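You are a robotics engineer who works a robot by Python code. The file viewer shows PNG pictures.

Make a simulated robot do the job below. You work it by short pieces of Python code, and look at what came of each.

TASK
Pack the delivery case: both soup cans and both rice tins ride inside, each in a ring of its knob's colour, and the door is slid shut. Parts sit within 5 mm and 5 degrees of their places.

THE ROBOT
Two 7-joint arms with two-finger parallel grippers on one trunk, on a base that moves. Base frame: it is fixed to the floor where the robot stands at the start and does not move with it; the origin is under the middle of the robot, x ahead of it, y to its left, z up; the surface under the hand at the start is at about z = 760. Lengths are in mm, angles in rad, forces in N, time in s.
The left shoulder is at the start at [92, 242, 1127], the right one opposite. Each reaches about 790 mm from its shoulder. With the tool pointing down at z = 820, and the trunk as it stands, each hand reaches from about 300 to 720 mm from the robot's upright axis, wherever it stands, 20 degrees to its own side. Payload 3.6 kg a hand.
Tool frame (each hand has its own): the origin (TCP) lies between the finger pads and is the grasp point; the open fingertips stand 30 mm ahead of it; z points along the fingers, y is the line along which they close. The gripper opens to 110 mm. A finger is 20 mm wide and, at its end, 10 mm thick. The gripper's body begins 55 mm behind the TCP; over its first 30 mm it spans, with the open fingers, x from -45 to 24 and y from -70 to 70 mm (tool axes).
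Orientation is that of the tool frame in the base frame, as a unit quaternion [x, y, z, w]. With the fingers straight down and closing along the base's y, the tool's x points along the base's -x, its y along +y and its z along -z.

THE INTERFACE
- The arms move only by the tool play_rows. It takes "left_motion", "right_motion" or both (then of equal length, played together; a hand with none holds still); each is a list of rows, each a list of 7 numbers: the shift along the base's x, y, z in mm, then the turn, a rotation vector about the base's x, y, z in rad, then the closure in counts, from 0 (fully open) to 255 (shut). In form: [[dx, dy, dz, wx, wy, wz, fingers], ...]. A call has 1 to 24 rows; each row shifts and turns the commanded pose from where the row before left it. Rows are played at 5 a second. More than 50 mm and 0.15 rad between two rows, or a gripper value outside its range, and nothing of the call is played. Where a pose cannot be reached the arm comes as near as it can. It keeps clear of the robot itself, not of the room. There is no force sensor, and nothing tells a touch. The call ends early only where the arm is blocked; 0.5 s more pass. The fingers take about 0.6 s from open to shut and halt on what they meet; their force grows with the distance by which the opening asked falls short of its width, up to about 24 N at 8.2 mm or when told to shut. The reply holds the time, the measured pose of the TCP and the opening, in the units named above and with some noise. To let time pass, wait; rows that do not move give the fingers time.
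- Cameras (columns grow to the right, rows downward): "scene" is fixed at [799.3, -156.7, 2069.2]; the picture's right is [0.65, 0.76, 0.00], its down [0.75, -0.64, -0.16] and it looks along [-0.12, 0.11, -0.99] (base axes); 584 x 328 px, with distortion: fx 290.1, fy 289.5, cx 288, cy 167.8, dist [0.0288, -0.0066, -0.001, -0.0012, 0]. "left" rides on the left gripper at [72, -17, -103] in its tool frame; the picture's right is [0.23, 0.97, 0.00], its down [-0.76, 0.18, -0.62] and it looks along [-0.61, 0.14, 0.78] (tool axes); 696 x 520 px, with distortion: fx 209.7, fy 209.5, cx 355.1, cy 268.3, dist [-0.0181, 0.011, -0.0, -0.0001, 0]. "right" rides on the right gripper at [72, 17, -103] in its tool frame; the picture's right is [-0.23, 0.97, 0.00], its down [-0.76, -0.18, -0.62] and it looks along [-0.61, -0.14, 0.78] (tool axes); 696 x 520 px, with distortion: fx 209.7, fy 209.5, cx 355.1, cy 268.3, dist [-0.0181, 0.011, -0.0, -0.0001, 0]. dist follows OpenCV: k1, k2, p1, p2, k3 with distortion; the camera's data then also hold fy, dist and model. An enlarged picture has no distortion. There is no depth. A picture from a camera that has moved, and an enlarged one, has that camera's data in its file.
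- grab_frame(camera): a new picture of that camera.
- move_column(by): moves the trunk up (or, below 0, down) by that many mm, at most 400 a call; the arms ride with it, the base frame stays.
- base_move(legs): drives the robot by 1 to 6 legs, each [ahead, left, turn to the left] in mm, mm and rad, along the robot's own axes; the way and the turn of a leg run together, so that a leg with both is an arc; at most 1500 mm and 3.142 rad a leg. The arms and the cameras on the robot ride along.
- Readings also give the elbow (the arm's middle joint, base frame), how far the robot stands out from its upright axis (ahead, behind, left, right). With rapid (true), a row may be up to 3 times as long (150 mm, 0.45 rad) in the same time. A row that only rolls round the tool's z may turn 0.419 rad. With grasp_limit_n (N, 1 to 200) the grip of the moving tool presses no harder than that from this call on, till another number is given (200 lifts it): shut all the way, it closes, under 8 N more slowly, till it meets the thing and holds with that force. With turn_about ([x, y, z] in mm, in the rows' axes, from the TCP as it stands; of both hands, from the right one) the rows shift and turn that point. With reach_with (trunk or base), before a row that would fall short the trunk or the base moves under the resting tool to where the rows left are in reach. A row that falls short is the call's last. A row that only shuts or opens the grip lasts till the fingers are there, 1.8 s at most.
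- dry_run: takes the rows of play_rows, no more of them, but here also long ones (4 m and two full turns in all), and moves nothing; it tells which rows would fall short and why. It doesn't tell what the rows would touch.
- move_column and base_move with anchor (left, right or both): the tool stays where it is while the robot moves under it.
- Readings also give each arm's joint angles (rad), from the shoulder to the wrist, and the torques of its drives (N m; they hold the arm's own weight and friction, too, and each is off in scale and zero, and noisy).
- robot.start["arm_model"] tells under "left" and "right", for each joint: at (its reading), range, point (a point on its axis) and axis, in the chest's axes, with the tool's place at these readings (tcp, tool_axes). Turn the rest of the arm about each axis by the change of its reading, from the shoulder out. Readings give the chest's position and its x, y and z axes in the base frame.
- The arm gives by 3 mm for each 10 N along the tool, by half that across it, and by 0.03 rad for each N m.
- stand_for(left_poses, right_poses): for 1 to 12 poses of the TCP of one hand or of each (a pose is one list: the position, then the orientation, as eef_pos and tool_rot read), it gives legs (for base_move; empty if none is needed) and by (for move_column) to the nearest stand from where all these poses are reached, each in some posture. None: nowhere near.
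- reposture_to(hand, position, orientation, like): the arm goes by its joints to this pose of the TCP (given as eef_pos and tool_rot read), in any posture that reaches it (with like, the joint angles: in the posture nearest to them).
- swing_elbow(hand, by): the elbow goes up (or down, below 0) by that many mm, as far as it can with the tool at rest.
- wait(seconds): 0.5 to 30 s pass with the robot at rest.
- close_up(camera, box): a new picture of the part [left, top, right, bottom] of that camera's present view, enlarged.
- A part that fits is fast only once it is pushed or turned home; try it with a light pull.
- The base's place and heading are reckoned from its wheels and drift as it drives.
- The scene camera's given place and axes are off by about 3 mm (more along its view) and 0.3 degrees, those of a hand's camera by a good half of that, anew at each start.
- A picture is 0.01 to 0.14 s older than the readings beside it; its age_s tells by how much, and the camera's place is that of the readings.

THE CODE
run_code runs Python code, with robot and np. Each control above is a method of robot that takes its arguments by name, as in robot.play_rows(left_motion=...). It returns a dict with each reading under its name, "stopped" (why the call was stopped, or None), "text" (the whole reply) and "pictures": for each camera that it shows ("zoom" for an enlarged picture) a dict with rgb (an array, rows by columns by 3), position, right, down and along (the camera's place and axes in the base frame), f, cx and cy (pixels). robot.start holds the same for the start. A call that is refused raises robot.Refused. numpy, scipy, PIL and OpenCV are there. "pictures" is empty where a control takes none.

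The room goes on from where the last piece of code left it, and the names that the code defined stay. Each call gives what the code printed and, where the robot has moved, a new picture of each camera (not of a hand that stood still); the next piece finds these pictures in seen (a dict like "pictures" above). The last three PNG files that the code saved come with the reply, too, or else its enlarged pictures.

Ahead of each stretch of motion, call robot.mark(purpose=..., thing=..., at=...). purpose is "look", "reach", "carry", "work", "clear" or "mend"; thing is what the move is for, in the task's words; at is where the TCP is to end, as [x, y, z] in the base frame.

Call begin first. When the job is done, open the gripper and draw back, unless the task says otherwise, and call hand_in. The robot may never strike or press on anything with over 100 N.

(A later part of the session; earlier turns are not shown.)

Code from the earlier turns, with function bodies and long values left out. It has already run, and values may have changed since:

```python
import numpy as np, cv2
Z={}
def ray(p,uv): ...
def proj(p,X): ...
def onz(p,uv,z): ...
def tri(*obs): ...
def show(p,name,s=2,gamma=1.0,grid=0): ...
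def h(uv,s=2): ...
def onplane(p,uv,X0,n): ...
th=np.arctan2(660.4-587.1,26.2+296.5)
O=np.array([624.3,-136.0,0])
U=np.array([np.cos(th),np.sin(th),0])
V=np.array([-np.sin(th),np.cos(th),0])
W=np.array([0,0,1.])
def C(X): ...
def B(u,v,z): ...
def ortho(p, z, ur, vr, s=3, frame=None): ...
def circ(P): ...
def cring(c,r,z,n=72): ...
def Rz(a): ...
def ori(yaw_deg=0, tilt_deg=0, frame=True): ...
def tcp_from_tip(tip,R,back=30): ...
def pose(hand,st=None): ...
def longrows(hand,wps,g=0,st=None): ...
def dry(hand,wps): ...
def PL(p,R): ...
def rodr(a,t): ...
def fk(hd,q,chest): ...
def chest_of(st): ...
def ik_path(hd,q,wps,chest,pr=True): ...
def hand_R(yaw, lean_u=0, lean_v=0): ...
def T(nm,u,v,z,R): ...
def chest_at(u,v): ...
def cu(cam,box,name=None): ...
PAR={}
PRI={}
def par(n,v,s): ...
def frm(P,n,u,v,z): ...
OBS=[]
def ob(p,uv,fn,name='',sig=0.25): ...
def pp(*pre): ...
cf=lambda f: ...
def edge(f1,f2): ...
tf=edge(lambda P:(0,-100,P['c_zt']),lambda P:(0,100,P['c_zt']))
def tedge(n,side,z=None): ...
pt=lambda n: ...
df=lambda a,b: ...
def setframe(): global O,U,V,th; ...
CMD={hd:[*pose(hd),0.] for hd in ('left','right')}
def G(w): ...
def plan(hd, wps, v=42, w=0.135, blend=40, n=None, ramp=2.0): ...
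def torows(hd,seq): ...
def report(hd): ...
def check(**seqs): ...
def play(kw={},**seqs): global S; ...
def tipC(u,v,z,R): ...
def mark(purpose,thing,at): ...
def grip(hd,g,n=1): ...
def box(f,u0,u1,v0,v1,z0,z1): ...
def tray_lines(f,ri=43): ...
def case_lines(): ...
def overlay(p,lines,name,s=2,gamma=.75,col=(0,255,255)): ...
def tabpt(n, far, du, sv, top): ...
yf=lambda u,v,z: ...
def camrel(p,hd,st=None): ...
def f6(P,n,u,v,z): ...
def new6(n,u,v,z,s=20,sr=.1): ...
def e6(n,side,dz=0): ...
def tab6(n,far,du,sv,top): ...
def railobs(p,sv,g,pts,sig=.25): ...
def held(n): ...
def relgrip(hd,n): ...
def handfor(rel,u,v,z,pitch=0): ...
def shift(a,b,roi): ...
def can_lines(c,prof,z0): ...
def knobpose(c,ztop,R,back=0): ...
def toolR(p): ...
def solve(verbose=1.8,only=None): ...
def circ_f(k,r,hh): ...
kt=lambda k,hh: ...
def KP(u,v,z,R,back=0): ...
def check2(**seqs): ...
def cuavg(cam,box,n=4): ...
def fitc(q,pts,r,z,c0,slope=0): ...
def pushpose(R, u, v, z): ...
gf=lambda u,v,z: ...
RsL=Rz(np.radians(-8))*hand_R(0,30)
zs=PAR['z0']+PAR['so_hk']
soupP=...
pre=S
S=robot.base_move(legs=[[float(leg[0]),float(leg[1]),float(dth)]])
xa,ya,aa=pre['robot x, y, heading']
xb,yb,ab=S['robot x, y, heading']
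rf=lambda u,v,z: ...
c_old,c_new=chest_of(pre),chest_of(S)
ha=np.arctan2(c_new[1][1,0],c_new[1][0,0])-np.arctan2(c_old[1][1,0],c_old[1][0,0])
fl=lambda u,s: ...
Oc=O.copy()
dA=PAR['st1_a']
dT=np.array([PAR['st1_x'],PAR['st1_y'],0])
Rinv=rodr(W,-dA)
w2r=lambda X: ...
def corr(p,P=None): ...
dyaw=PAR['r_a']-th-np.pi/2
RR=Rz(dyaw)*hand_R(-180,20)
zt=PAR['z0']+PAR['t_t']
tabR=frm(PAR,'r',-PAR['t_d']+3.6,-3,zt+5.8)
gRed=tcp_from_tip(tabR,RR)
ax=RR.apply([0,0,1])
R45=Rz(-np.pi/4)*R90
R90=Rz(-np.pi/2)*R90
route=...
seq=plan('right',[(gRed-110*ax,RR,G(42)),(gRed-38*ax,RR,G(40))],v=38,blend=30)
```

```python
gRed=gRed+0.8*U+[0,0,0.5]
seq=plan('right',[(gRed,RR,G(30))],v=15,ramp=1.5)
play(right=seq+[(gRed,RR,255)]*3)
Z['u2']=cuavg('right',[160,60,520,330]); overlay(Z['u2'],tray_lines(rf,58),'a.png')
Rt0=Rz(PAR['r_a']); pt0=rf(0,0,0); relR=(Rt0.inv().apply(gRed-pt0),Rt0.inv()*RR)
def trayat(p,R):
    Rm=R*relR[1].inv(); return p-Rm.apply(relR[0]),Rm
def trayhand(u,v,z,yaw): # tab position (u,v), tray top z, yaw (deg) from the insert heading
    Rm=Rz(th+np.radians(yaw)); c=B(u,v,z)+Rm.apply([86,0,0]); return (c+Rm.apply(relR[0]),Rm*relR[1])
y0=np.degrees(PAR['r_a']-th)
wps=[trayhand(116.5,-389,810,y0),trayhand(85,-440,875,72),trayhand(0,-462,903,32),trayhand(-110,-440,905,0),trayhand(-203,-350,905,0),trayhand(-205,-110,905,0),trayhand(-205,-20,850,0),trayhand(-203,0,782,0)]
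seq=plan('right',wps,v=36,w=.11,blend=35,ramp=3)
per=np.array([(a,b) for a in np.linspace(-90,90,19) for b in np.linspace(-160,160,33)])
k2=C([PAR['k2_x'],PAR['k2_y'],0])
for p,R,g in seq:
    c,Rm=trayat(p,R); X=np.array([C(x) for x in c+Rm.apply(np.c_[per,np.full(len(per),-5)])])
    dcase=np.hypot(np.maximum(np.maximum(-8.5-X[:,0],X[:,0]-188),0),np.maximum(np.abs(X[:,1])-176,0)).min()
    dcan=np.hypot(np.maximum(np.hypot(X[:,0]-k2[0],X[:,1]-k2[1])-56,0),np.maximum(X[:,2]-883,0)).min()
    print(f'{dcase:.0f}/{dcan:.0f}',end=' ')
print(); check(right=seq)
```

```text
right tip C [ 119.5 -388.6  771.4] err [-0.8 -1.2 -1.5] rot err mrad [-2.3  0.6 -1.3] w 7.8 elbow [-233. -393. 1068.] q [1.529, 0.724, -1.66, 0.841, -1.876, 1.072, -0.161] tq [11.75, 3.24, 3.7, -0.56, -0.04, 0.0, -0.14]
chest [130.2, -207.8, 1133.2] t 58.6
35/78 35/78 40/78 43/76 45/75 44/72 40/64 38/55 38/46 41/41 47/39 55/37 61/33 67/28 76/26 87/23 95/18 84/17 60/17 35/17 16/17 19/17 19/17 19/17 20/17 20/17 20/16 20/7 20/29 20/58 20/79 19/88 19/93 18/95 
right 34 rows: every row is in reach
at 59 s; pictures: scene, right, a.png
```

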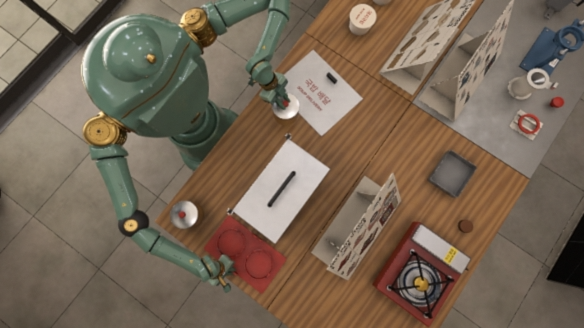

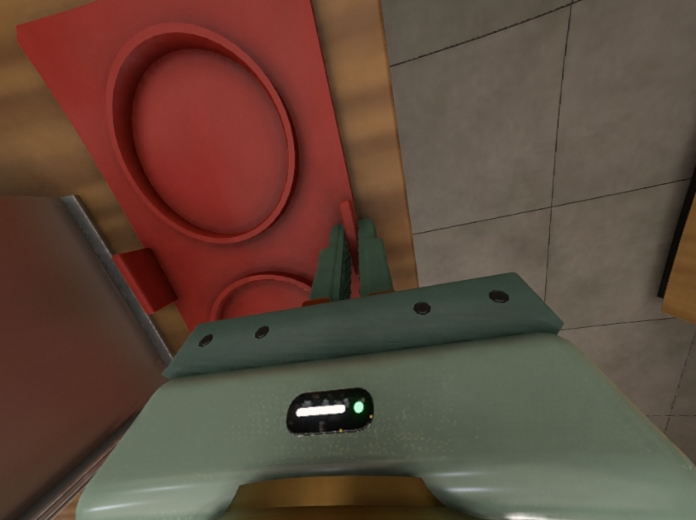

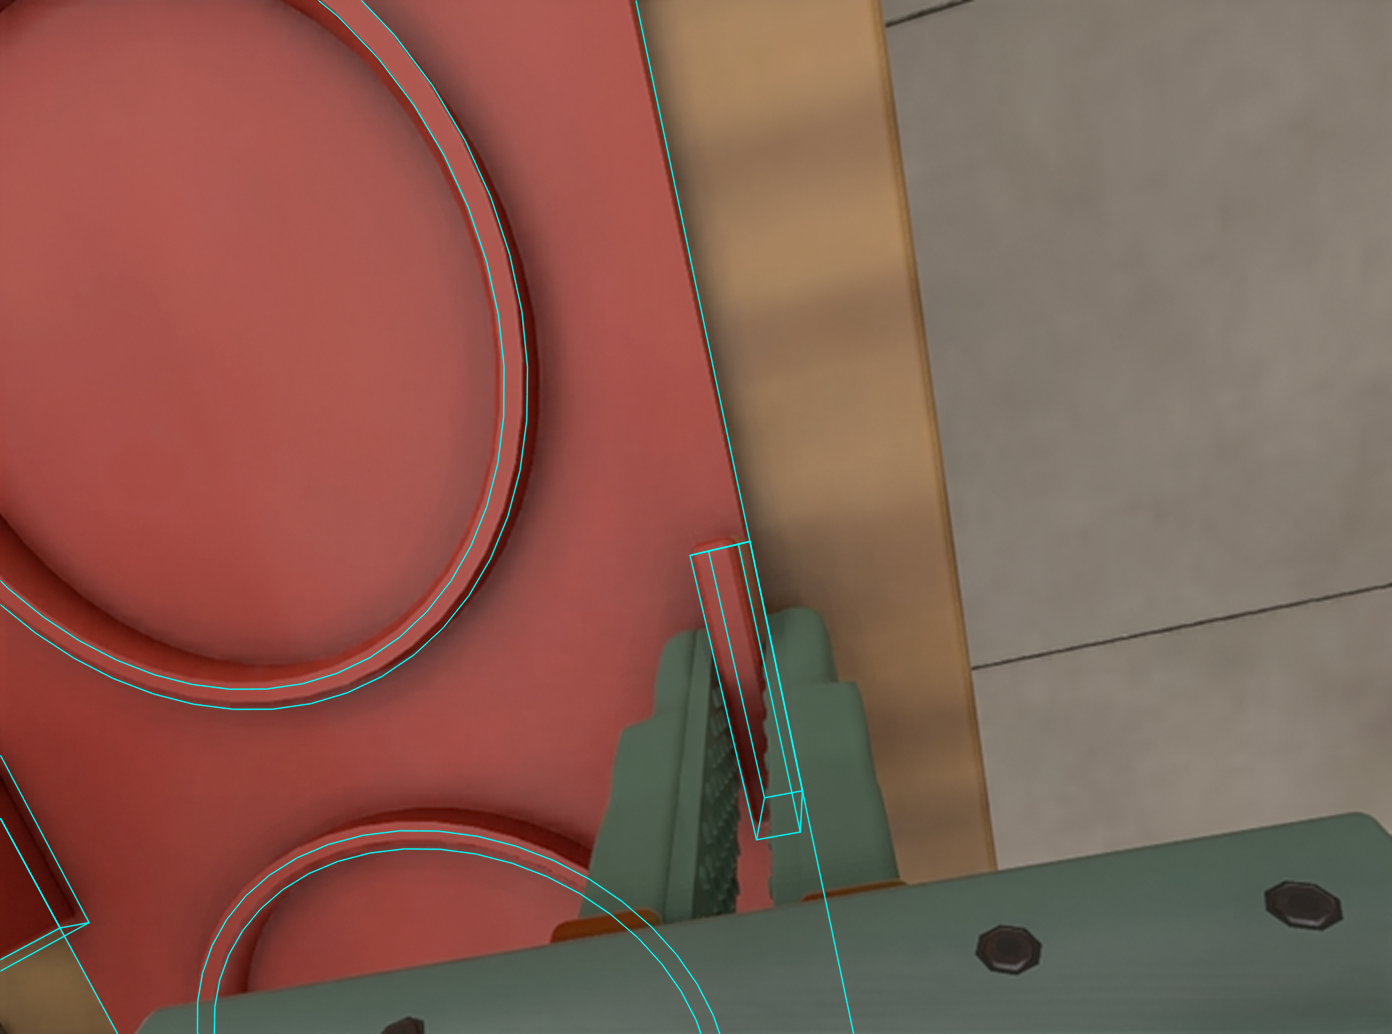

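```python
mark('carry','red tray',trayhand(-203,0,782,0)[0])
play(right=plan('right',[trayhand(116.5,-390,800,y0)],v=16,ramp=1.5))
Z['u3']=cuavg('right',[160,60,520,330],2)
sh=shift(Z['u2'],Z['u3'],(30,150,300,400)); print(sh)
if np.hypot(*sh[0])<4 and S['right_grip_width']>6:
    wps=[trayhand(88,-442,875,74),trayhand(0,-465,910,32),trayhand(-110,-445,912,0),trayhand(-209,-360,912,0),trayhand(-209,-85,912,0),trayhand(-208,-8,845,0),trayhand(-203,0,782.5,0)]
    seq=plan('right',wps,v=36,w=.11,blend=35,ramp=3); m=[]
    for p,R,g in seq:
        c,Rm=trayat(p,R); X=np.array([C(x) for x in c+Rm.apply(np.c_[per,np.full(len(per),-5)])])
        m.append((np.hypot(np.maximum(np.maximum(-8.5-X[:,0],X[:,0]-188),0),np.maximum(np.abs(X[:,1])-176,0)).min(),np.hypot(np.maximum(np.hypot(X[:,0]-k2[0],X[:,1]-k2[1])-56,0),np.maximum(X[:,2]-883,0)).min()))
    print(np.min(m,0))
    if np.min(m)>15 and check(right=seq):
        play(right=seq)
        gf=lambda u,v,z:B(-117+u,v,782.5+z)
        Z['v1']=cuavg('left',[0,0,330,250]); Z['v2']=cuavg('right',[0,0,440,330]); Z['v3']=cuavg('scene',[190,115,320,225])
        for k,n in zip(('v1','v2','v3'),'abc'): overlay(Z[k],tray_lines(gf,58)+case_lines(),n+'.png',gamma=.65)
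```

```text
right tip C [ 121.3 -392.1  805. ] err [ 1.1 -2.2 -1.3] rot err mrad [-5.1  4.6  0.2] w 7.8 elbow [-236. -402. 1082.] q [1.602, 0.763, -1.676, 0.902, -1.899, 1.147, -0.162] tq [13.14, 1.13, 5.1, -0.82, 0.31, -0.42, -0.12]
chest [130.5, -207.9, 1133.2] t 60.0
((0.7343741965648576, -0.8474027171210707), 0.7518960236725983)
[18.5 21.2]
right 34 rows: every row is in reach
right tip C [-202.3   -4.2  788.2] err [ 0.6 -0.4 -0.6] rot err mrad [-0.5  4.9  3.4] w 7.8 elbow [-173. -213. 1050.] q [1.538, 0.108, -1.782, 1.833, -2.552, 2.178, 2.578] tq [10.05, -1.36, 5.33, 2.65, -0.3, 0.52, -0.03]
chest [130.6, -209.6, 1132.6] t 67.6
at 68 s; pictures: scene, right, a.png, b.png, c.png
```

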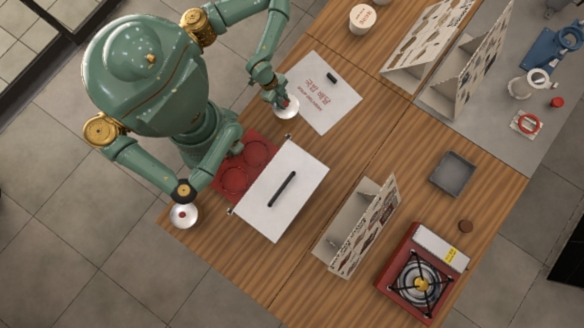

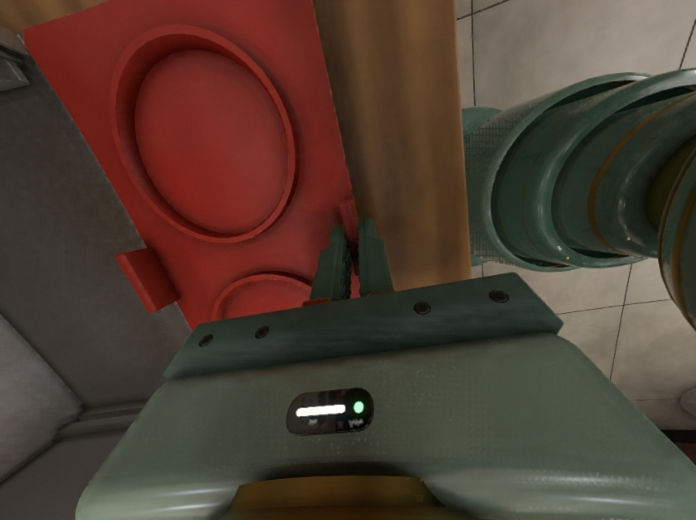

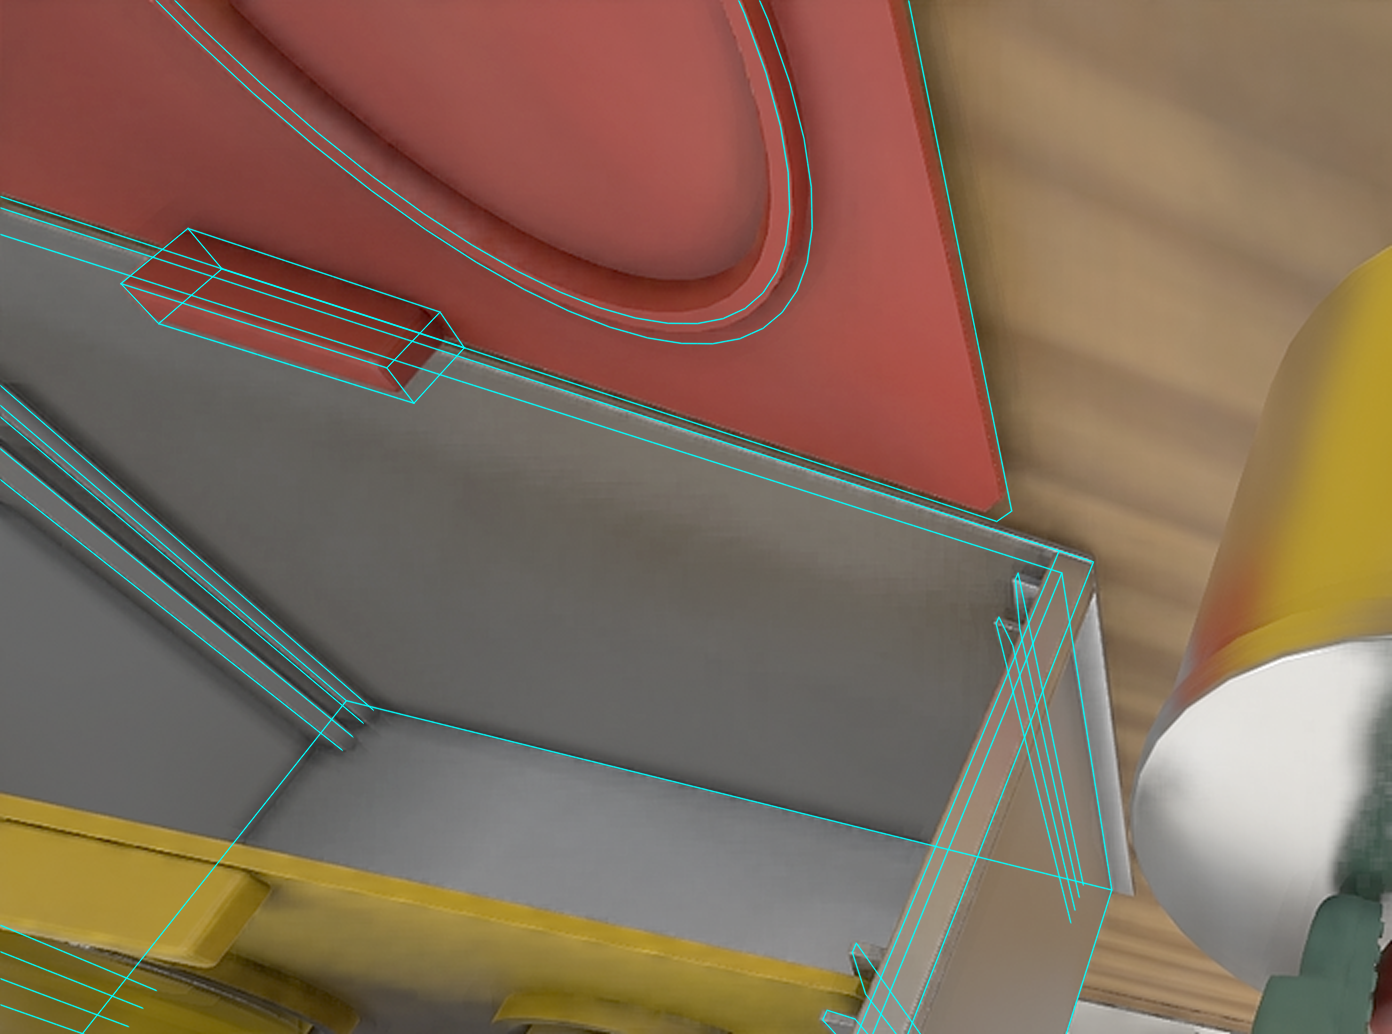

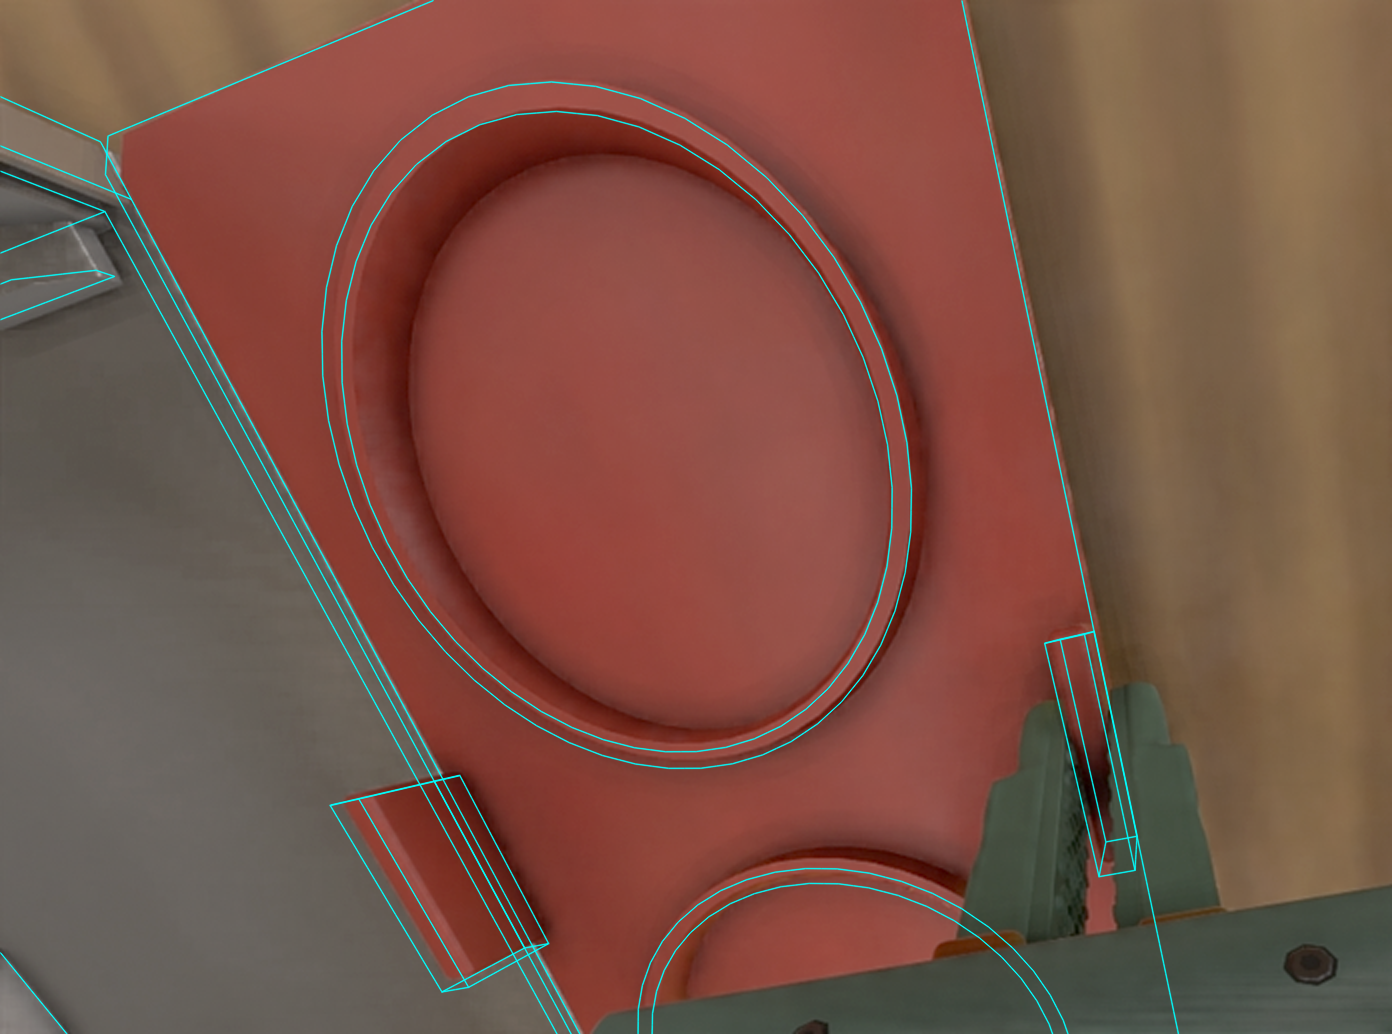

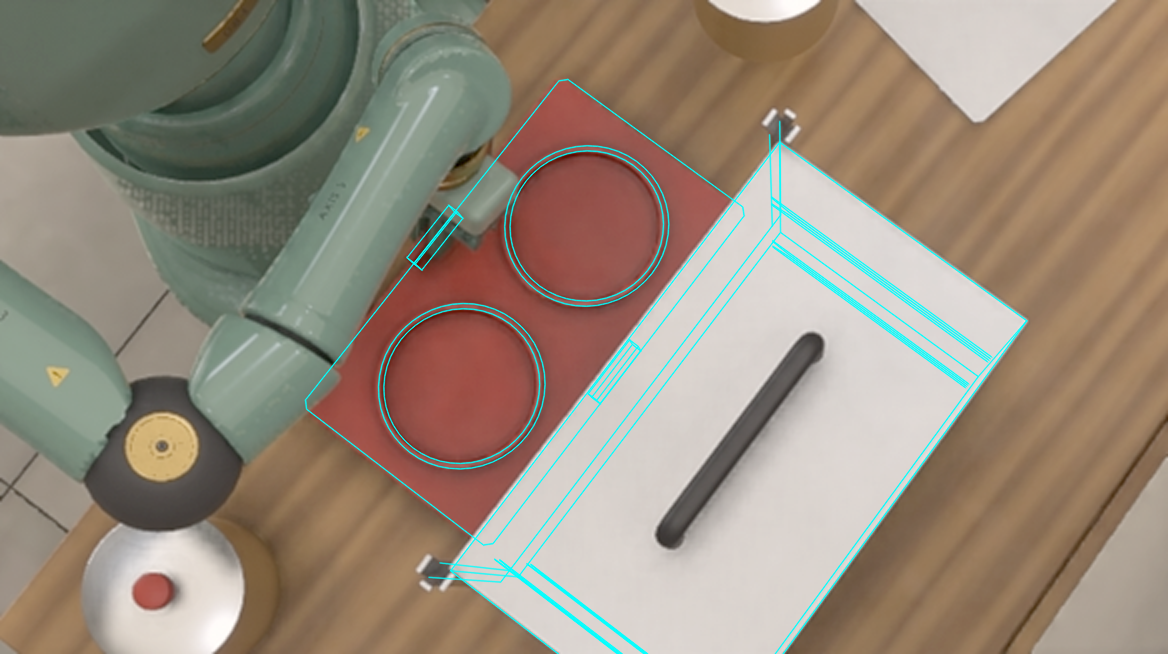

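```python
def offs(n):
    for i in range(3): par(f'{n}{i}',0,1.3)
    return lambda f:(lambda P: f(P)-np.array([P[n+'0'],P[n+'1'],P[n+'2']]))
Z['v4']=cuavg('left',[190,80,306,170]); show(Z['v4'],'a.png',2,.6)
Z['v5']=cuavg('right',[0,0,130,100]); show(Z['v5'],'b.png',2,.55)
Z['v6']=cuavg('right',[0,330,200,480]); show(Z['v6'],'c.png',2,.55)
```

```text
at 68 s; pictures: a.png, b.png, c.png
```

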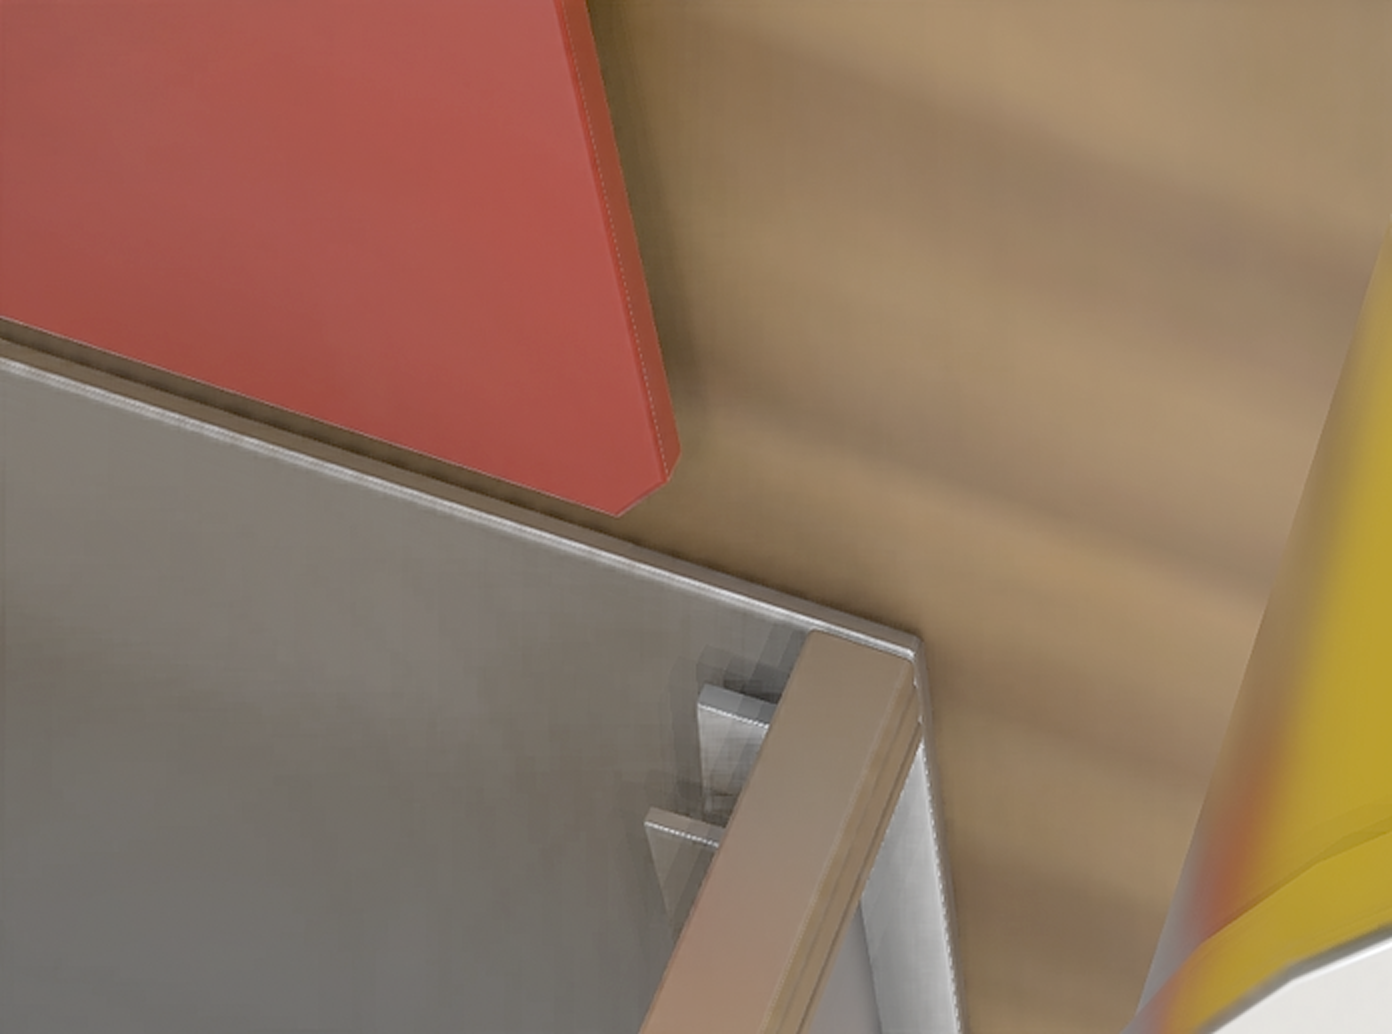

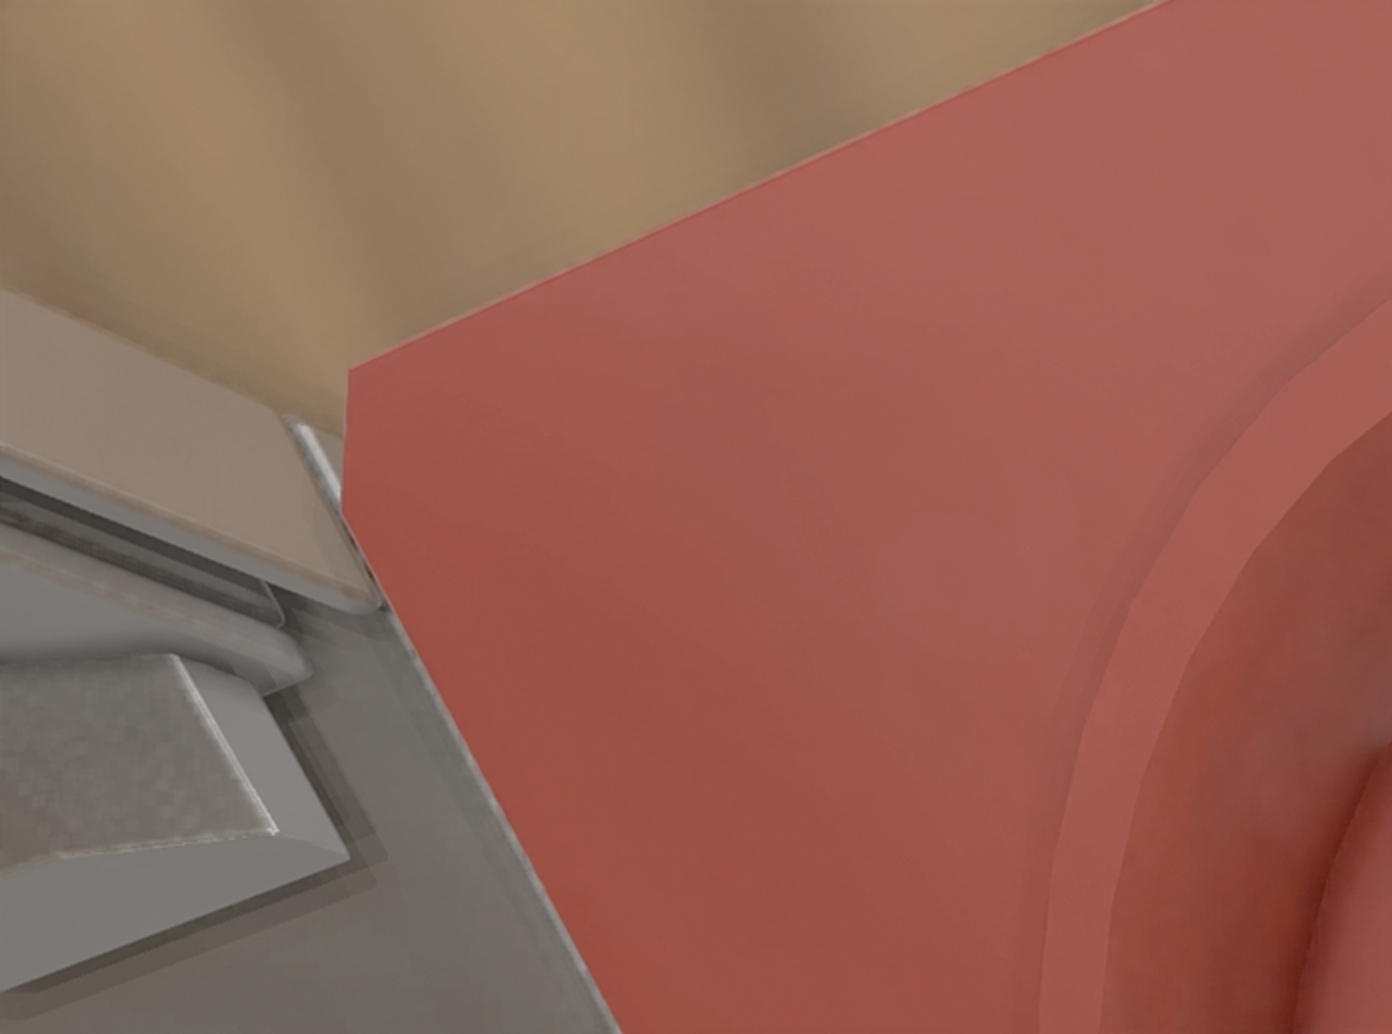

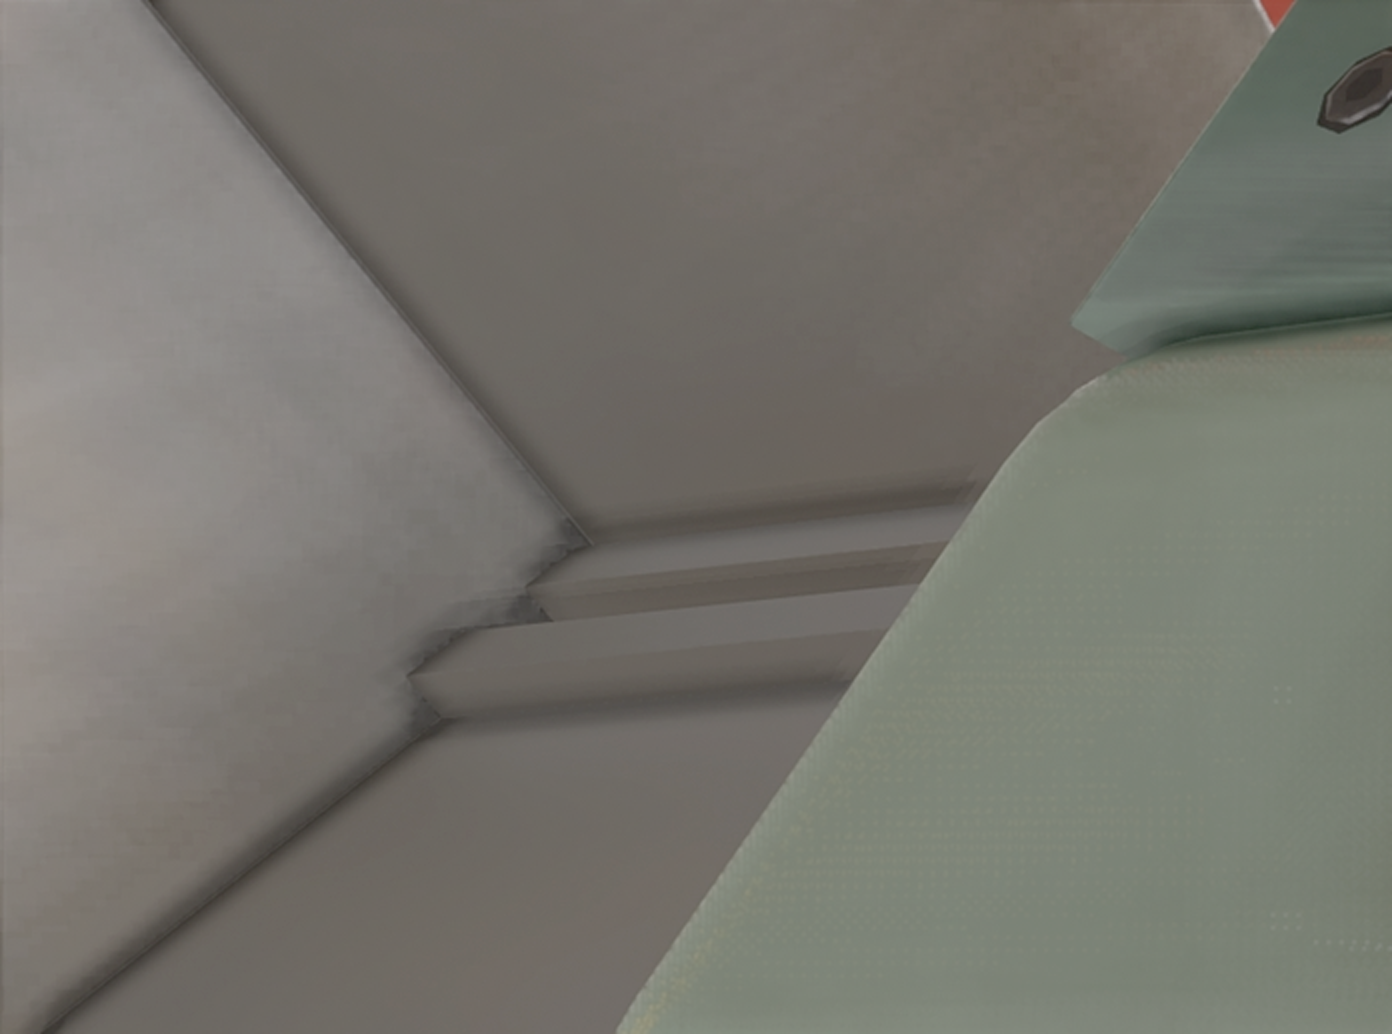

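```python
OBS[:]=[]; new6('h2',-117,0,782,10,.03); oL=offs('h2_cl'); oR=offs('h2_cr')
def o2(p,uv,f,sig=.3): ob(p,h(uv),{'left':oL,'right':oR,'scene':lambda f:f}[p['cam']](f),'h2',sig)
for p,side,dz,pts in [(Z['v4'],'far',0,[(2,319),(610,514)]),(Z['v4'],'left',0,[(564,2),(665,476)]),(Z['v4'],'left',1,[(584,2),(679,445)]),(Z['v1'],'far',0,[(2,192)]),
                      (Z['v5'],'right',0,[(352,367),(1160,0)]),(Z['v5'],'far',0,[(345,516),(622,1032)]),(Z['v6'],'far',0,[(1257,2)]),(Z['v2'],'near',0,[(966,2),(1094,622)]),
                      (Z['v3'],'left',0,[(573,83),(733,198)]),(Z['v3'],'right',0,[(311,413),(470,537)]),(Z['v3'],'near',0,[(556,84),(310,395)])]:
    for uv in pts: o2(p,uv,e6('h2',side,dz))
o2(Z['v2'],(340,803),tab6('h2',1,0,-1,1),1);o2(Z['v1'],(401,391),tab6('h2',1,0,1,1),1);o2(Z['v2'],(1050,637),tab6('h2',0,1,-1,1),1)
rp=lambda sv,m,sg,w='c_ra',u='c_ur':cf(lambda P:(P[u],sv*P[w],P['c_g1']+sg*P[m]))
for uv,m,sg in [((703,684),'c_mo',-1),((697,704),'c_mi',-1),((651,807),'c_mi',1),((645,822),'c_mo',1)]: o2(Z['v4'],uv,rp(1,m,sg))
o2(Z['v4'],(915,655),fl(0,1),.5); o2(Z['v4'],(2,364),edge(lambda P:(P['c_uff'],-150,P['z0']+2),lambda P:(P['c_uff'],150,P['z0']+2)),.5)
o2(Z['v5'],(275,832),rp(-1,'c_mi',-1),.5);o2(Z['v5'],(177,656),rp(-1,'c_mi',-1,'c_wb'),.5);o2(Z['v5'],(349,858),rp(-1,'c_mo',-1),.7);o2(Z['v5'],(290,417),fl(0,-1),.7)
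o2(Z['v6'],(525,587),rp(1,'c_gap',-1,u='c_Di'),.5);o2(Z['v6'],(408,676),rp(1,'c_mo',1,u='c_Di'),.5)
solve(only=('h2',));pp('h2')
for s in (1,-1): print('lead corner mid-plane',C(f6(PAR,'h2',89.6,s*160,-PAR['t_t']/2)),' rear',C(f6(PAR,'h2',-89.6,s*160,-PAR['t_t']/2)))
print(PAR['c_g1'])
```

```text
rms 0.76
  res h2 scene [732.5 197.5] [-2.2  0. ]
  res h2 scene [309.5 394.5] [1.9 0. ]
  res h2 right [1049.5  636.5] [-0.2  1.9]
  res h2 right [274.5 831.5] [2.  0.3]
  res h2 right [524.5 586.5] [-2.2  0.5]
  res h2 right [407.5 675.5] [-2.2  0.1]
h2_u=-117.9±0.4, h2_v=-1.7±0.3, h2_z=783.2±0.4, h2_r0=-0.0012±0.0014, h2_r1=0.0207±0.0032, h2_r2=-0.0004±0.0015, h2_cl0=-0.5±0.8, h2_cl1=0.5±0.2, h2_cl2=-0.2±0.7, h2_cr0=0.1±0.4, h2_cr1=-1.0±0.2, h2_cr2=0.9±0.3
lead corner mid-plane [-28.3 158.2 778.9]  rear [-207.5  158.3  782.7]
lead corner mid-plane [ -28.4 -161.8  779.3]  rear [-207.6 -161.7  783.1]
778.8397997240163
at 68 s; pictures: none, as the robot has not moved
```

```python
rel=relgrip('right','h2'); ztop=PAR['c_g1']+PAR['t_t']/2+0.3
w1=handfor(rel,-106,0.3,ztop+.3,0.004); w2=handfor(rel,-60,0.3,ztop+.3,0.004)
seq=plan('right',[w1,w2],v=10,blend=3,ramp=1.5)
mark('work','red tray',handfor(rel,-17,0,ztop)[0]); play(right=seq)
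gf=lambda u,v,z:B(-60+u,v+.3,ztop+z)
Z['w1']=cuavg('left',[0,0,330,250]); Z['w2']=cuavg('right',[0,0,440,330])
for k,n in zip(('w1','w2'),'ab'): overlay(Z[k],tray_lines(gf,58)+case_lines(),n+'.png',gamma=.65)
```

```text
right tip C [-144.6   -3.1  785.3] err [ 0.5 -1.3 -0.5] rot err mrad [-1.9  2.6  3.5] w 7.8 elbow [-171. -210. 1060.] q [1.567, 0.096, -1.784, 1.641, -2.527, 2.112, 2.438] tq [11.22, -1.62, 5.31, 2.21, -0.55, 0.43, -0.02]
chest [130.6, -209.6, 1132.6] t 69.4
at 69 s; pictures: scene, right, a.png, b.png
```

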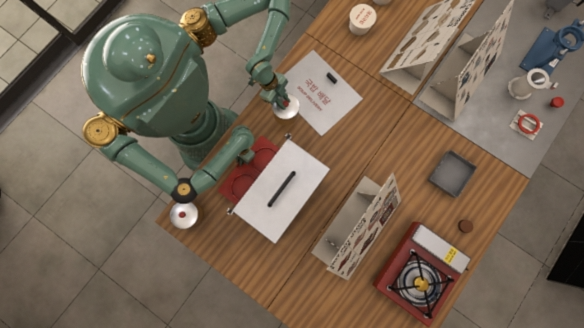

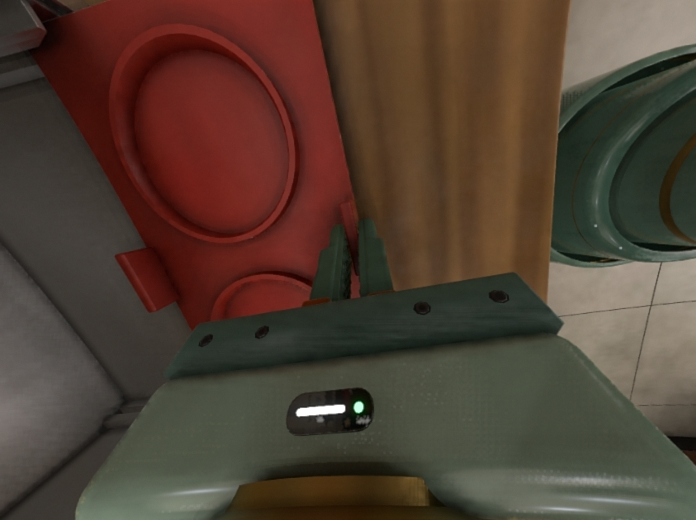

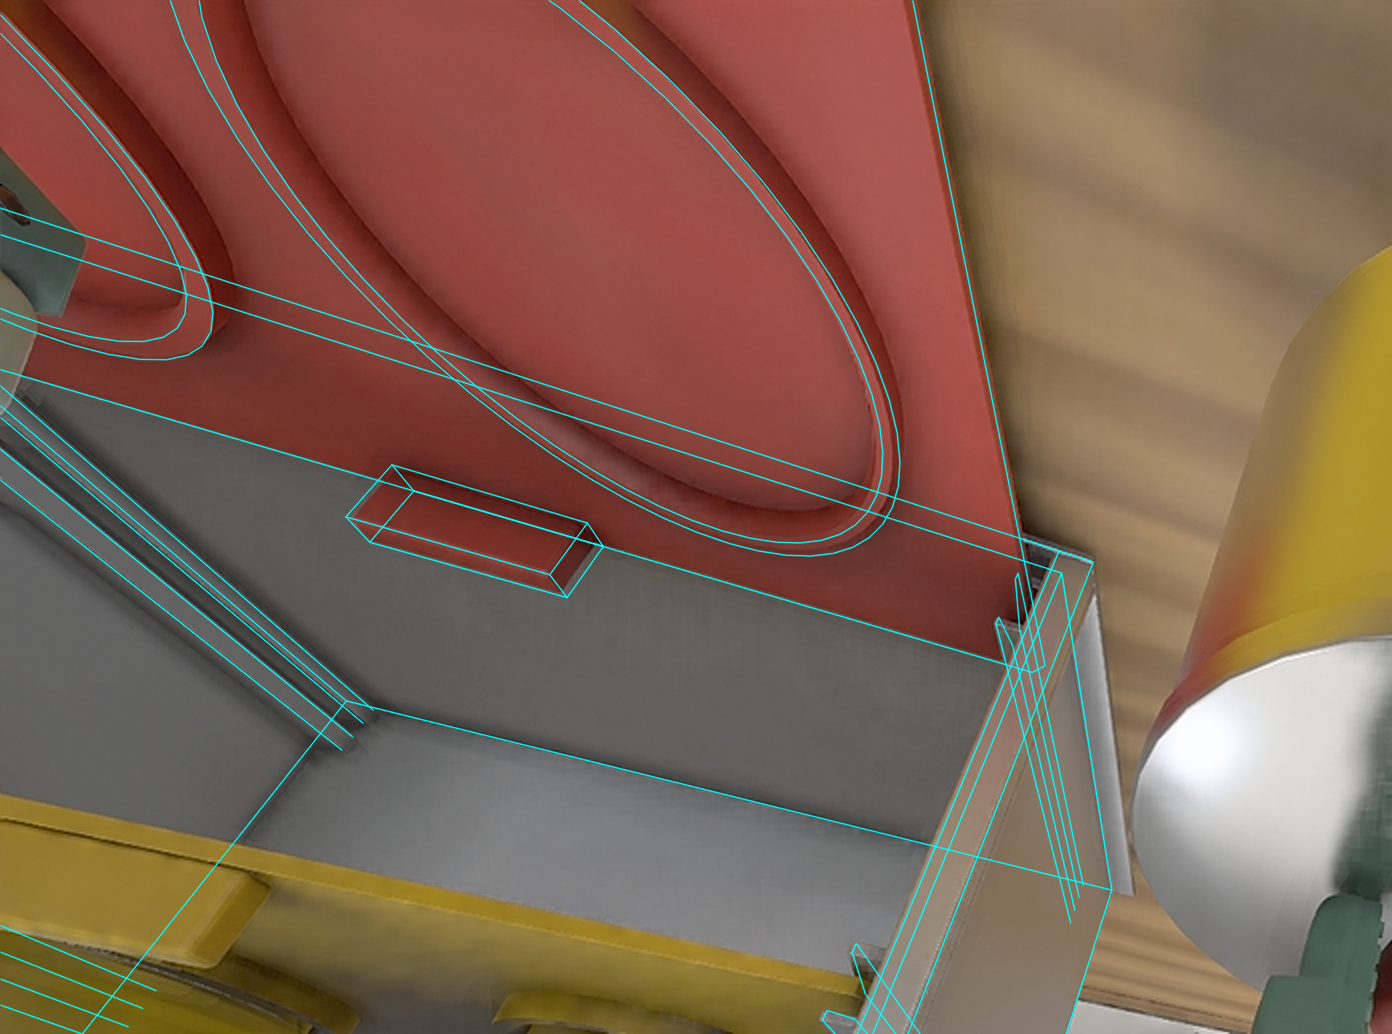

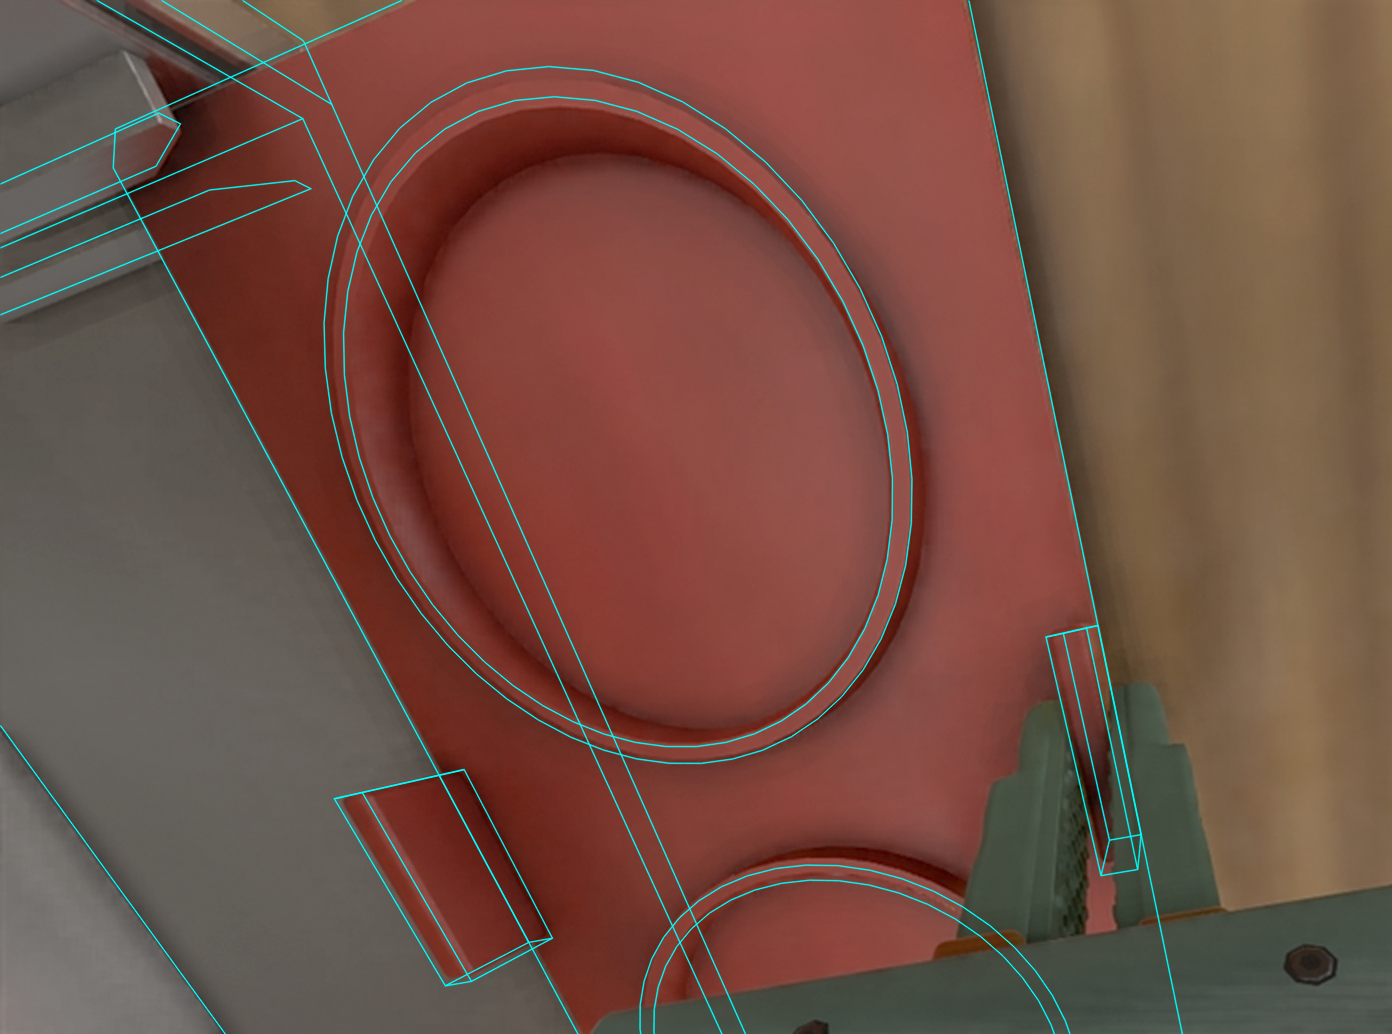

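```python
w1=handfor(rel,-23,0.3,ztop-.5,0.002); w2=handfor(rel,-17,0.3,779.6,-0.024)
seq=plan('right',[w1,w2],v=14,w=0.02,blend=6,ramp=1.5)
play(right=seq)
p0,r0,_=CMD['right']; ax=r0.apply([0,0,1])
RsR=Rz(np.radians(45))*hand_R(-180,42); RsR0=hand_R(-180,42); cT=np.array([PAR['k2_x'],PAR['k2_y']])
mark('clear','red tray',p0-45*ax)
play(right=[(p0,r0,G(20)),(p0,r0,G(30))])
Ra=hand_R(-235,0); Rb_=Rz(np.radians(10))*hand_R(-180,18)
sR=plan('right',[(p0-45*ax-4*U,r0,G(32)),(tipC(-125,-110,895,Ra),Ra,G(45)),(tipC(-165,-275,945,Rb_),Rb_,G(56)),(knobpose(cT,zs,RsR,80),RsR,G(56)),(knobpose(cT,zs,RsR,40),RsR,G(56))],v=40,w=.14,blend=25)
ringL=(-17.5,76.3);ringR=(-17.5,-75.7)
sL=plan('left',[(KP(-100,150,935,RsL),RsL),(KP(-82,ringL[1]+2,922,RsL),RsL),(KP(ringL[0],ringL[1],916,RsL),RsL)],v=24,blend=28,ramp=3)
print(len(sR),len(sL))
sL=[(CMD['left'][0],CMD['left'][1],255)]*max(6,len(sR)-len(sL))+sL
check2(right=sR,left=sL)
Z['x1']=cuavg('left',[0,0,330,250]); gf=lambda u,v,z:B(-17.5+u,v+.3,779+z+.042*u); overlay(Z['x1'],tray_lines(gf,58)+case_lines()[:17],'a.png',gamma=.65)
Z['x2']=cuavg('scene',[160,115,320,240]); overlay(Z['x2'],tray_lines(gf,58)+can_lines(cT,soupP,PAR['z0'])+case_lines()[:12],'b.png')
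```

```text
right tip C [-102.1   -3.9  780.6] err [ 0.1 -2.  -0.9] rot err mrad [-3.7  2.8  2.5] w 7.8 elbow [-173. -203. 1063.] q [1.578, 0.073, -1.787, 1.491, -2.522, 2.058, 2.347] tq [11.2, -2.03, 5.18, 0.08, -0.8, -0.34, -0.12]
chest [130.4, -209.6, 1132.6] t 70.8
right tip C [-99.9  -3.7 780. ] err [ 2.2 -2.  -1.4] rot err mrad [2.3 0.9 4.5] w 30.7 elbow [-173. -203. 1063.] q [1.576, 0.075, -1.785, 1.489, -2.525, 2.053, 2.349] tq [10.79, -0.84, 4.68, 1.39, -0.12, 0.37, -0.15]
chest [130.3, -209.6, 1132.6] t 71.8
23 15
23 rows: every row is in reach
at 72 s; pictures: scene, right, a.png, b.png
```

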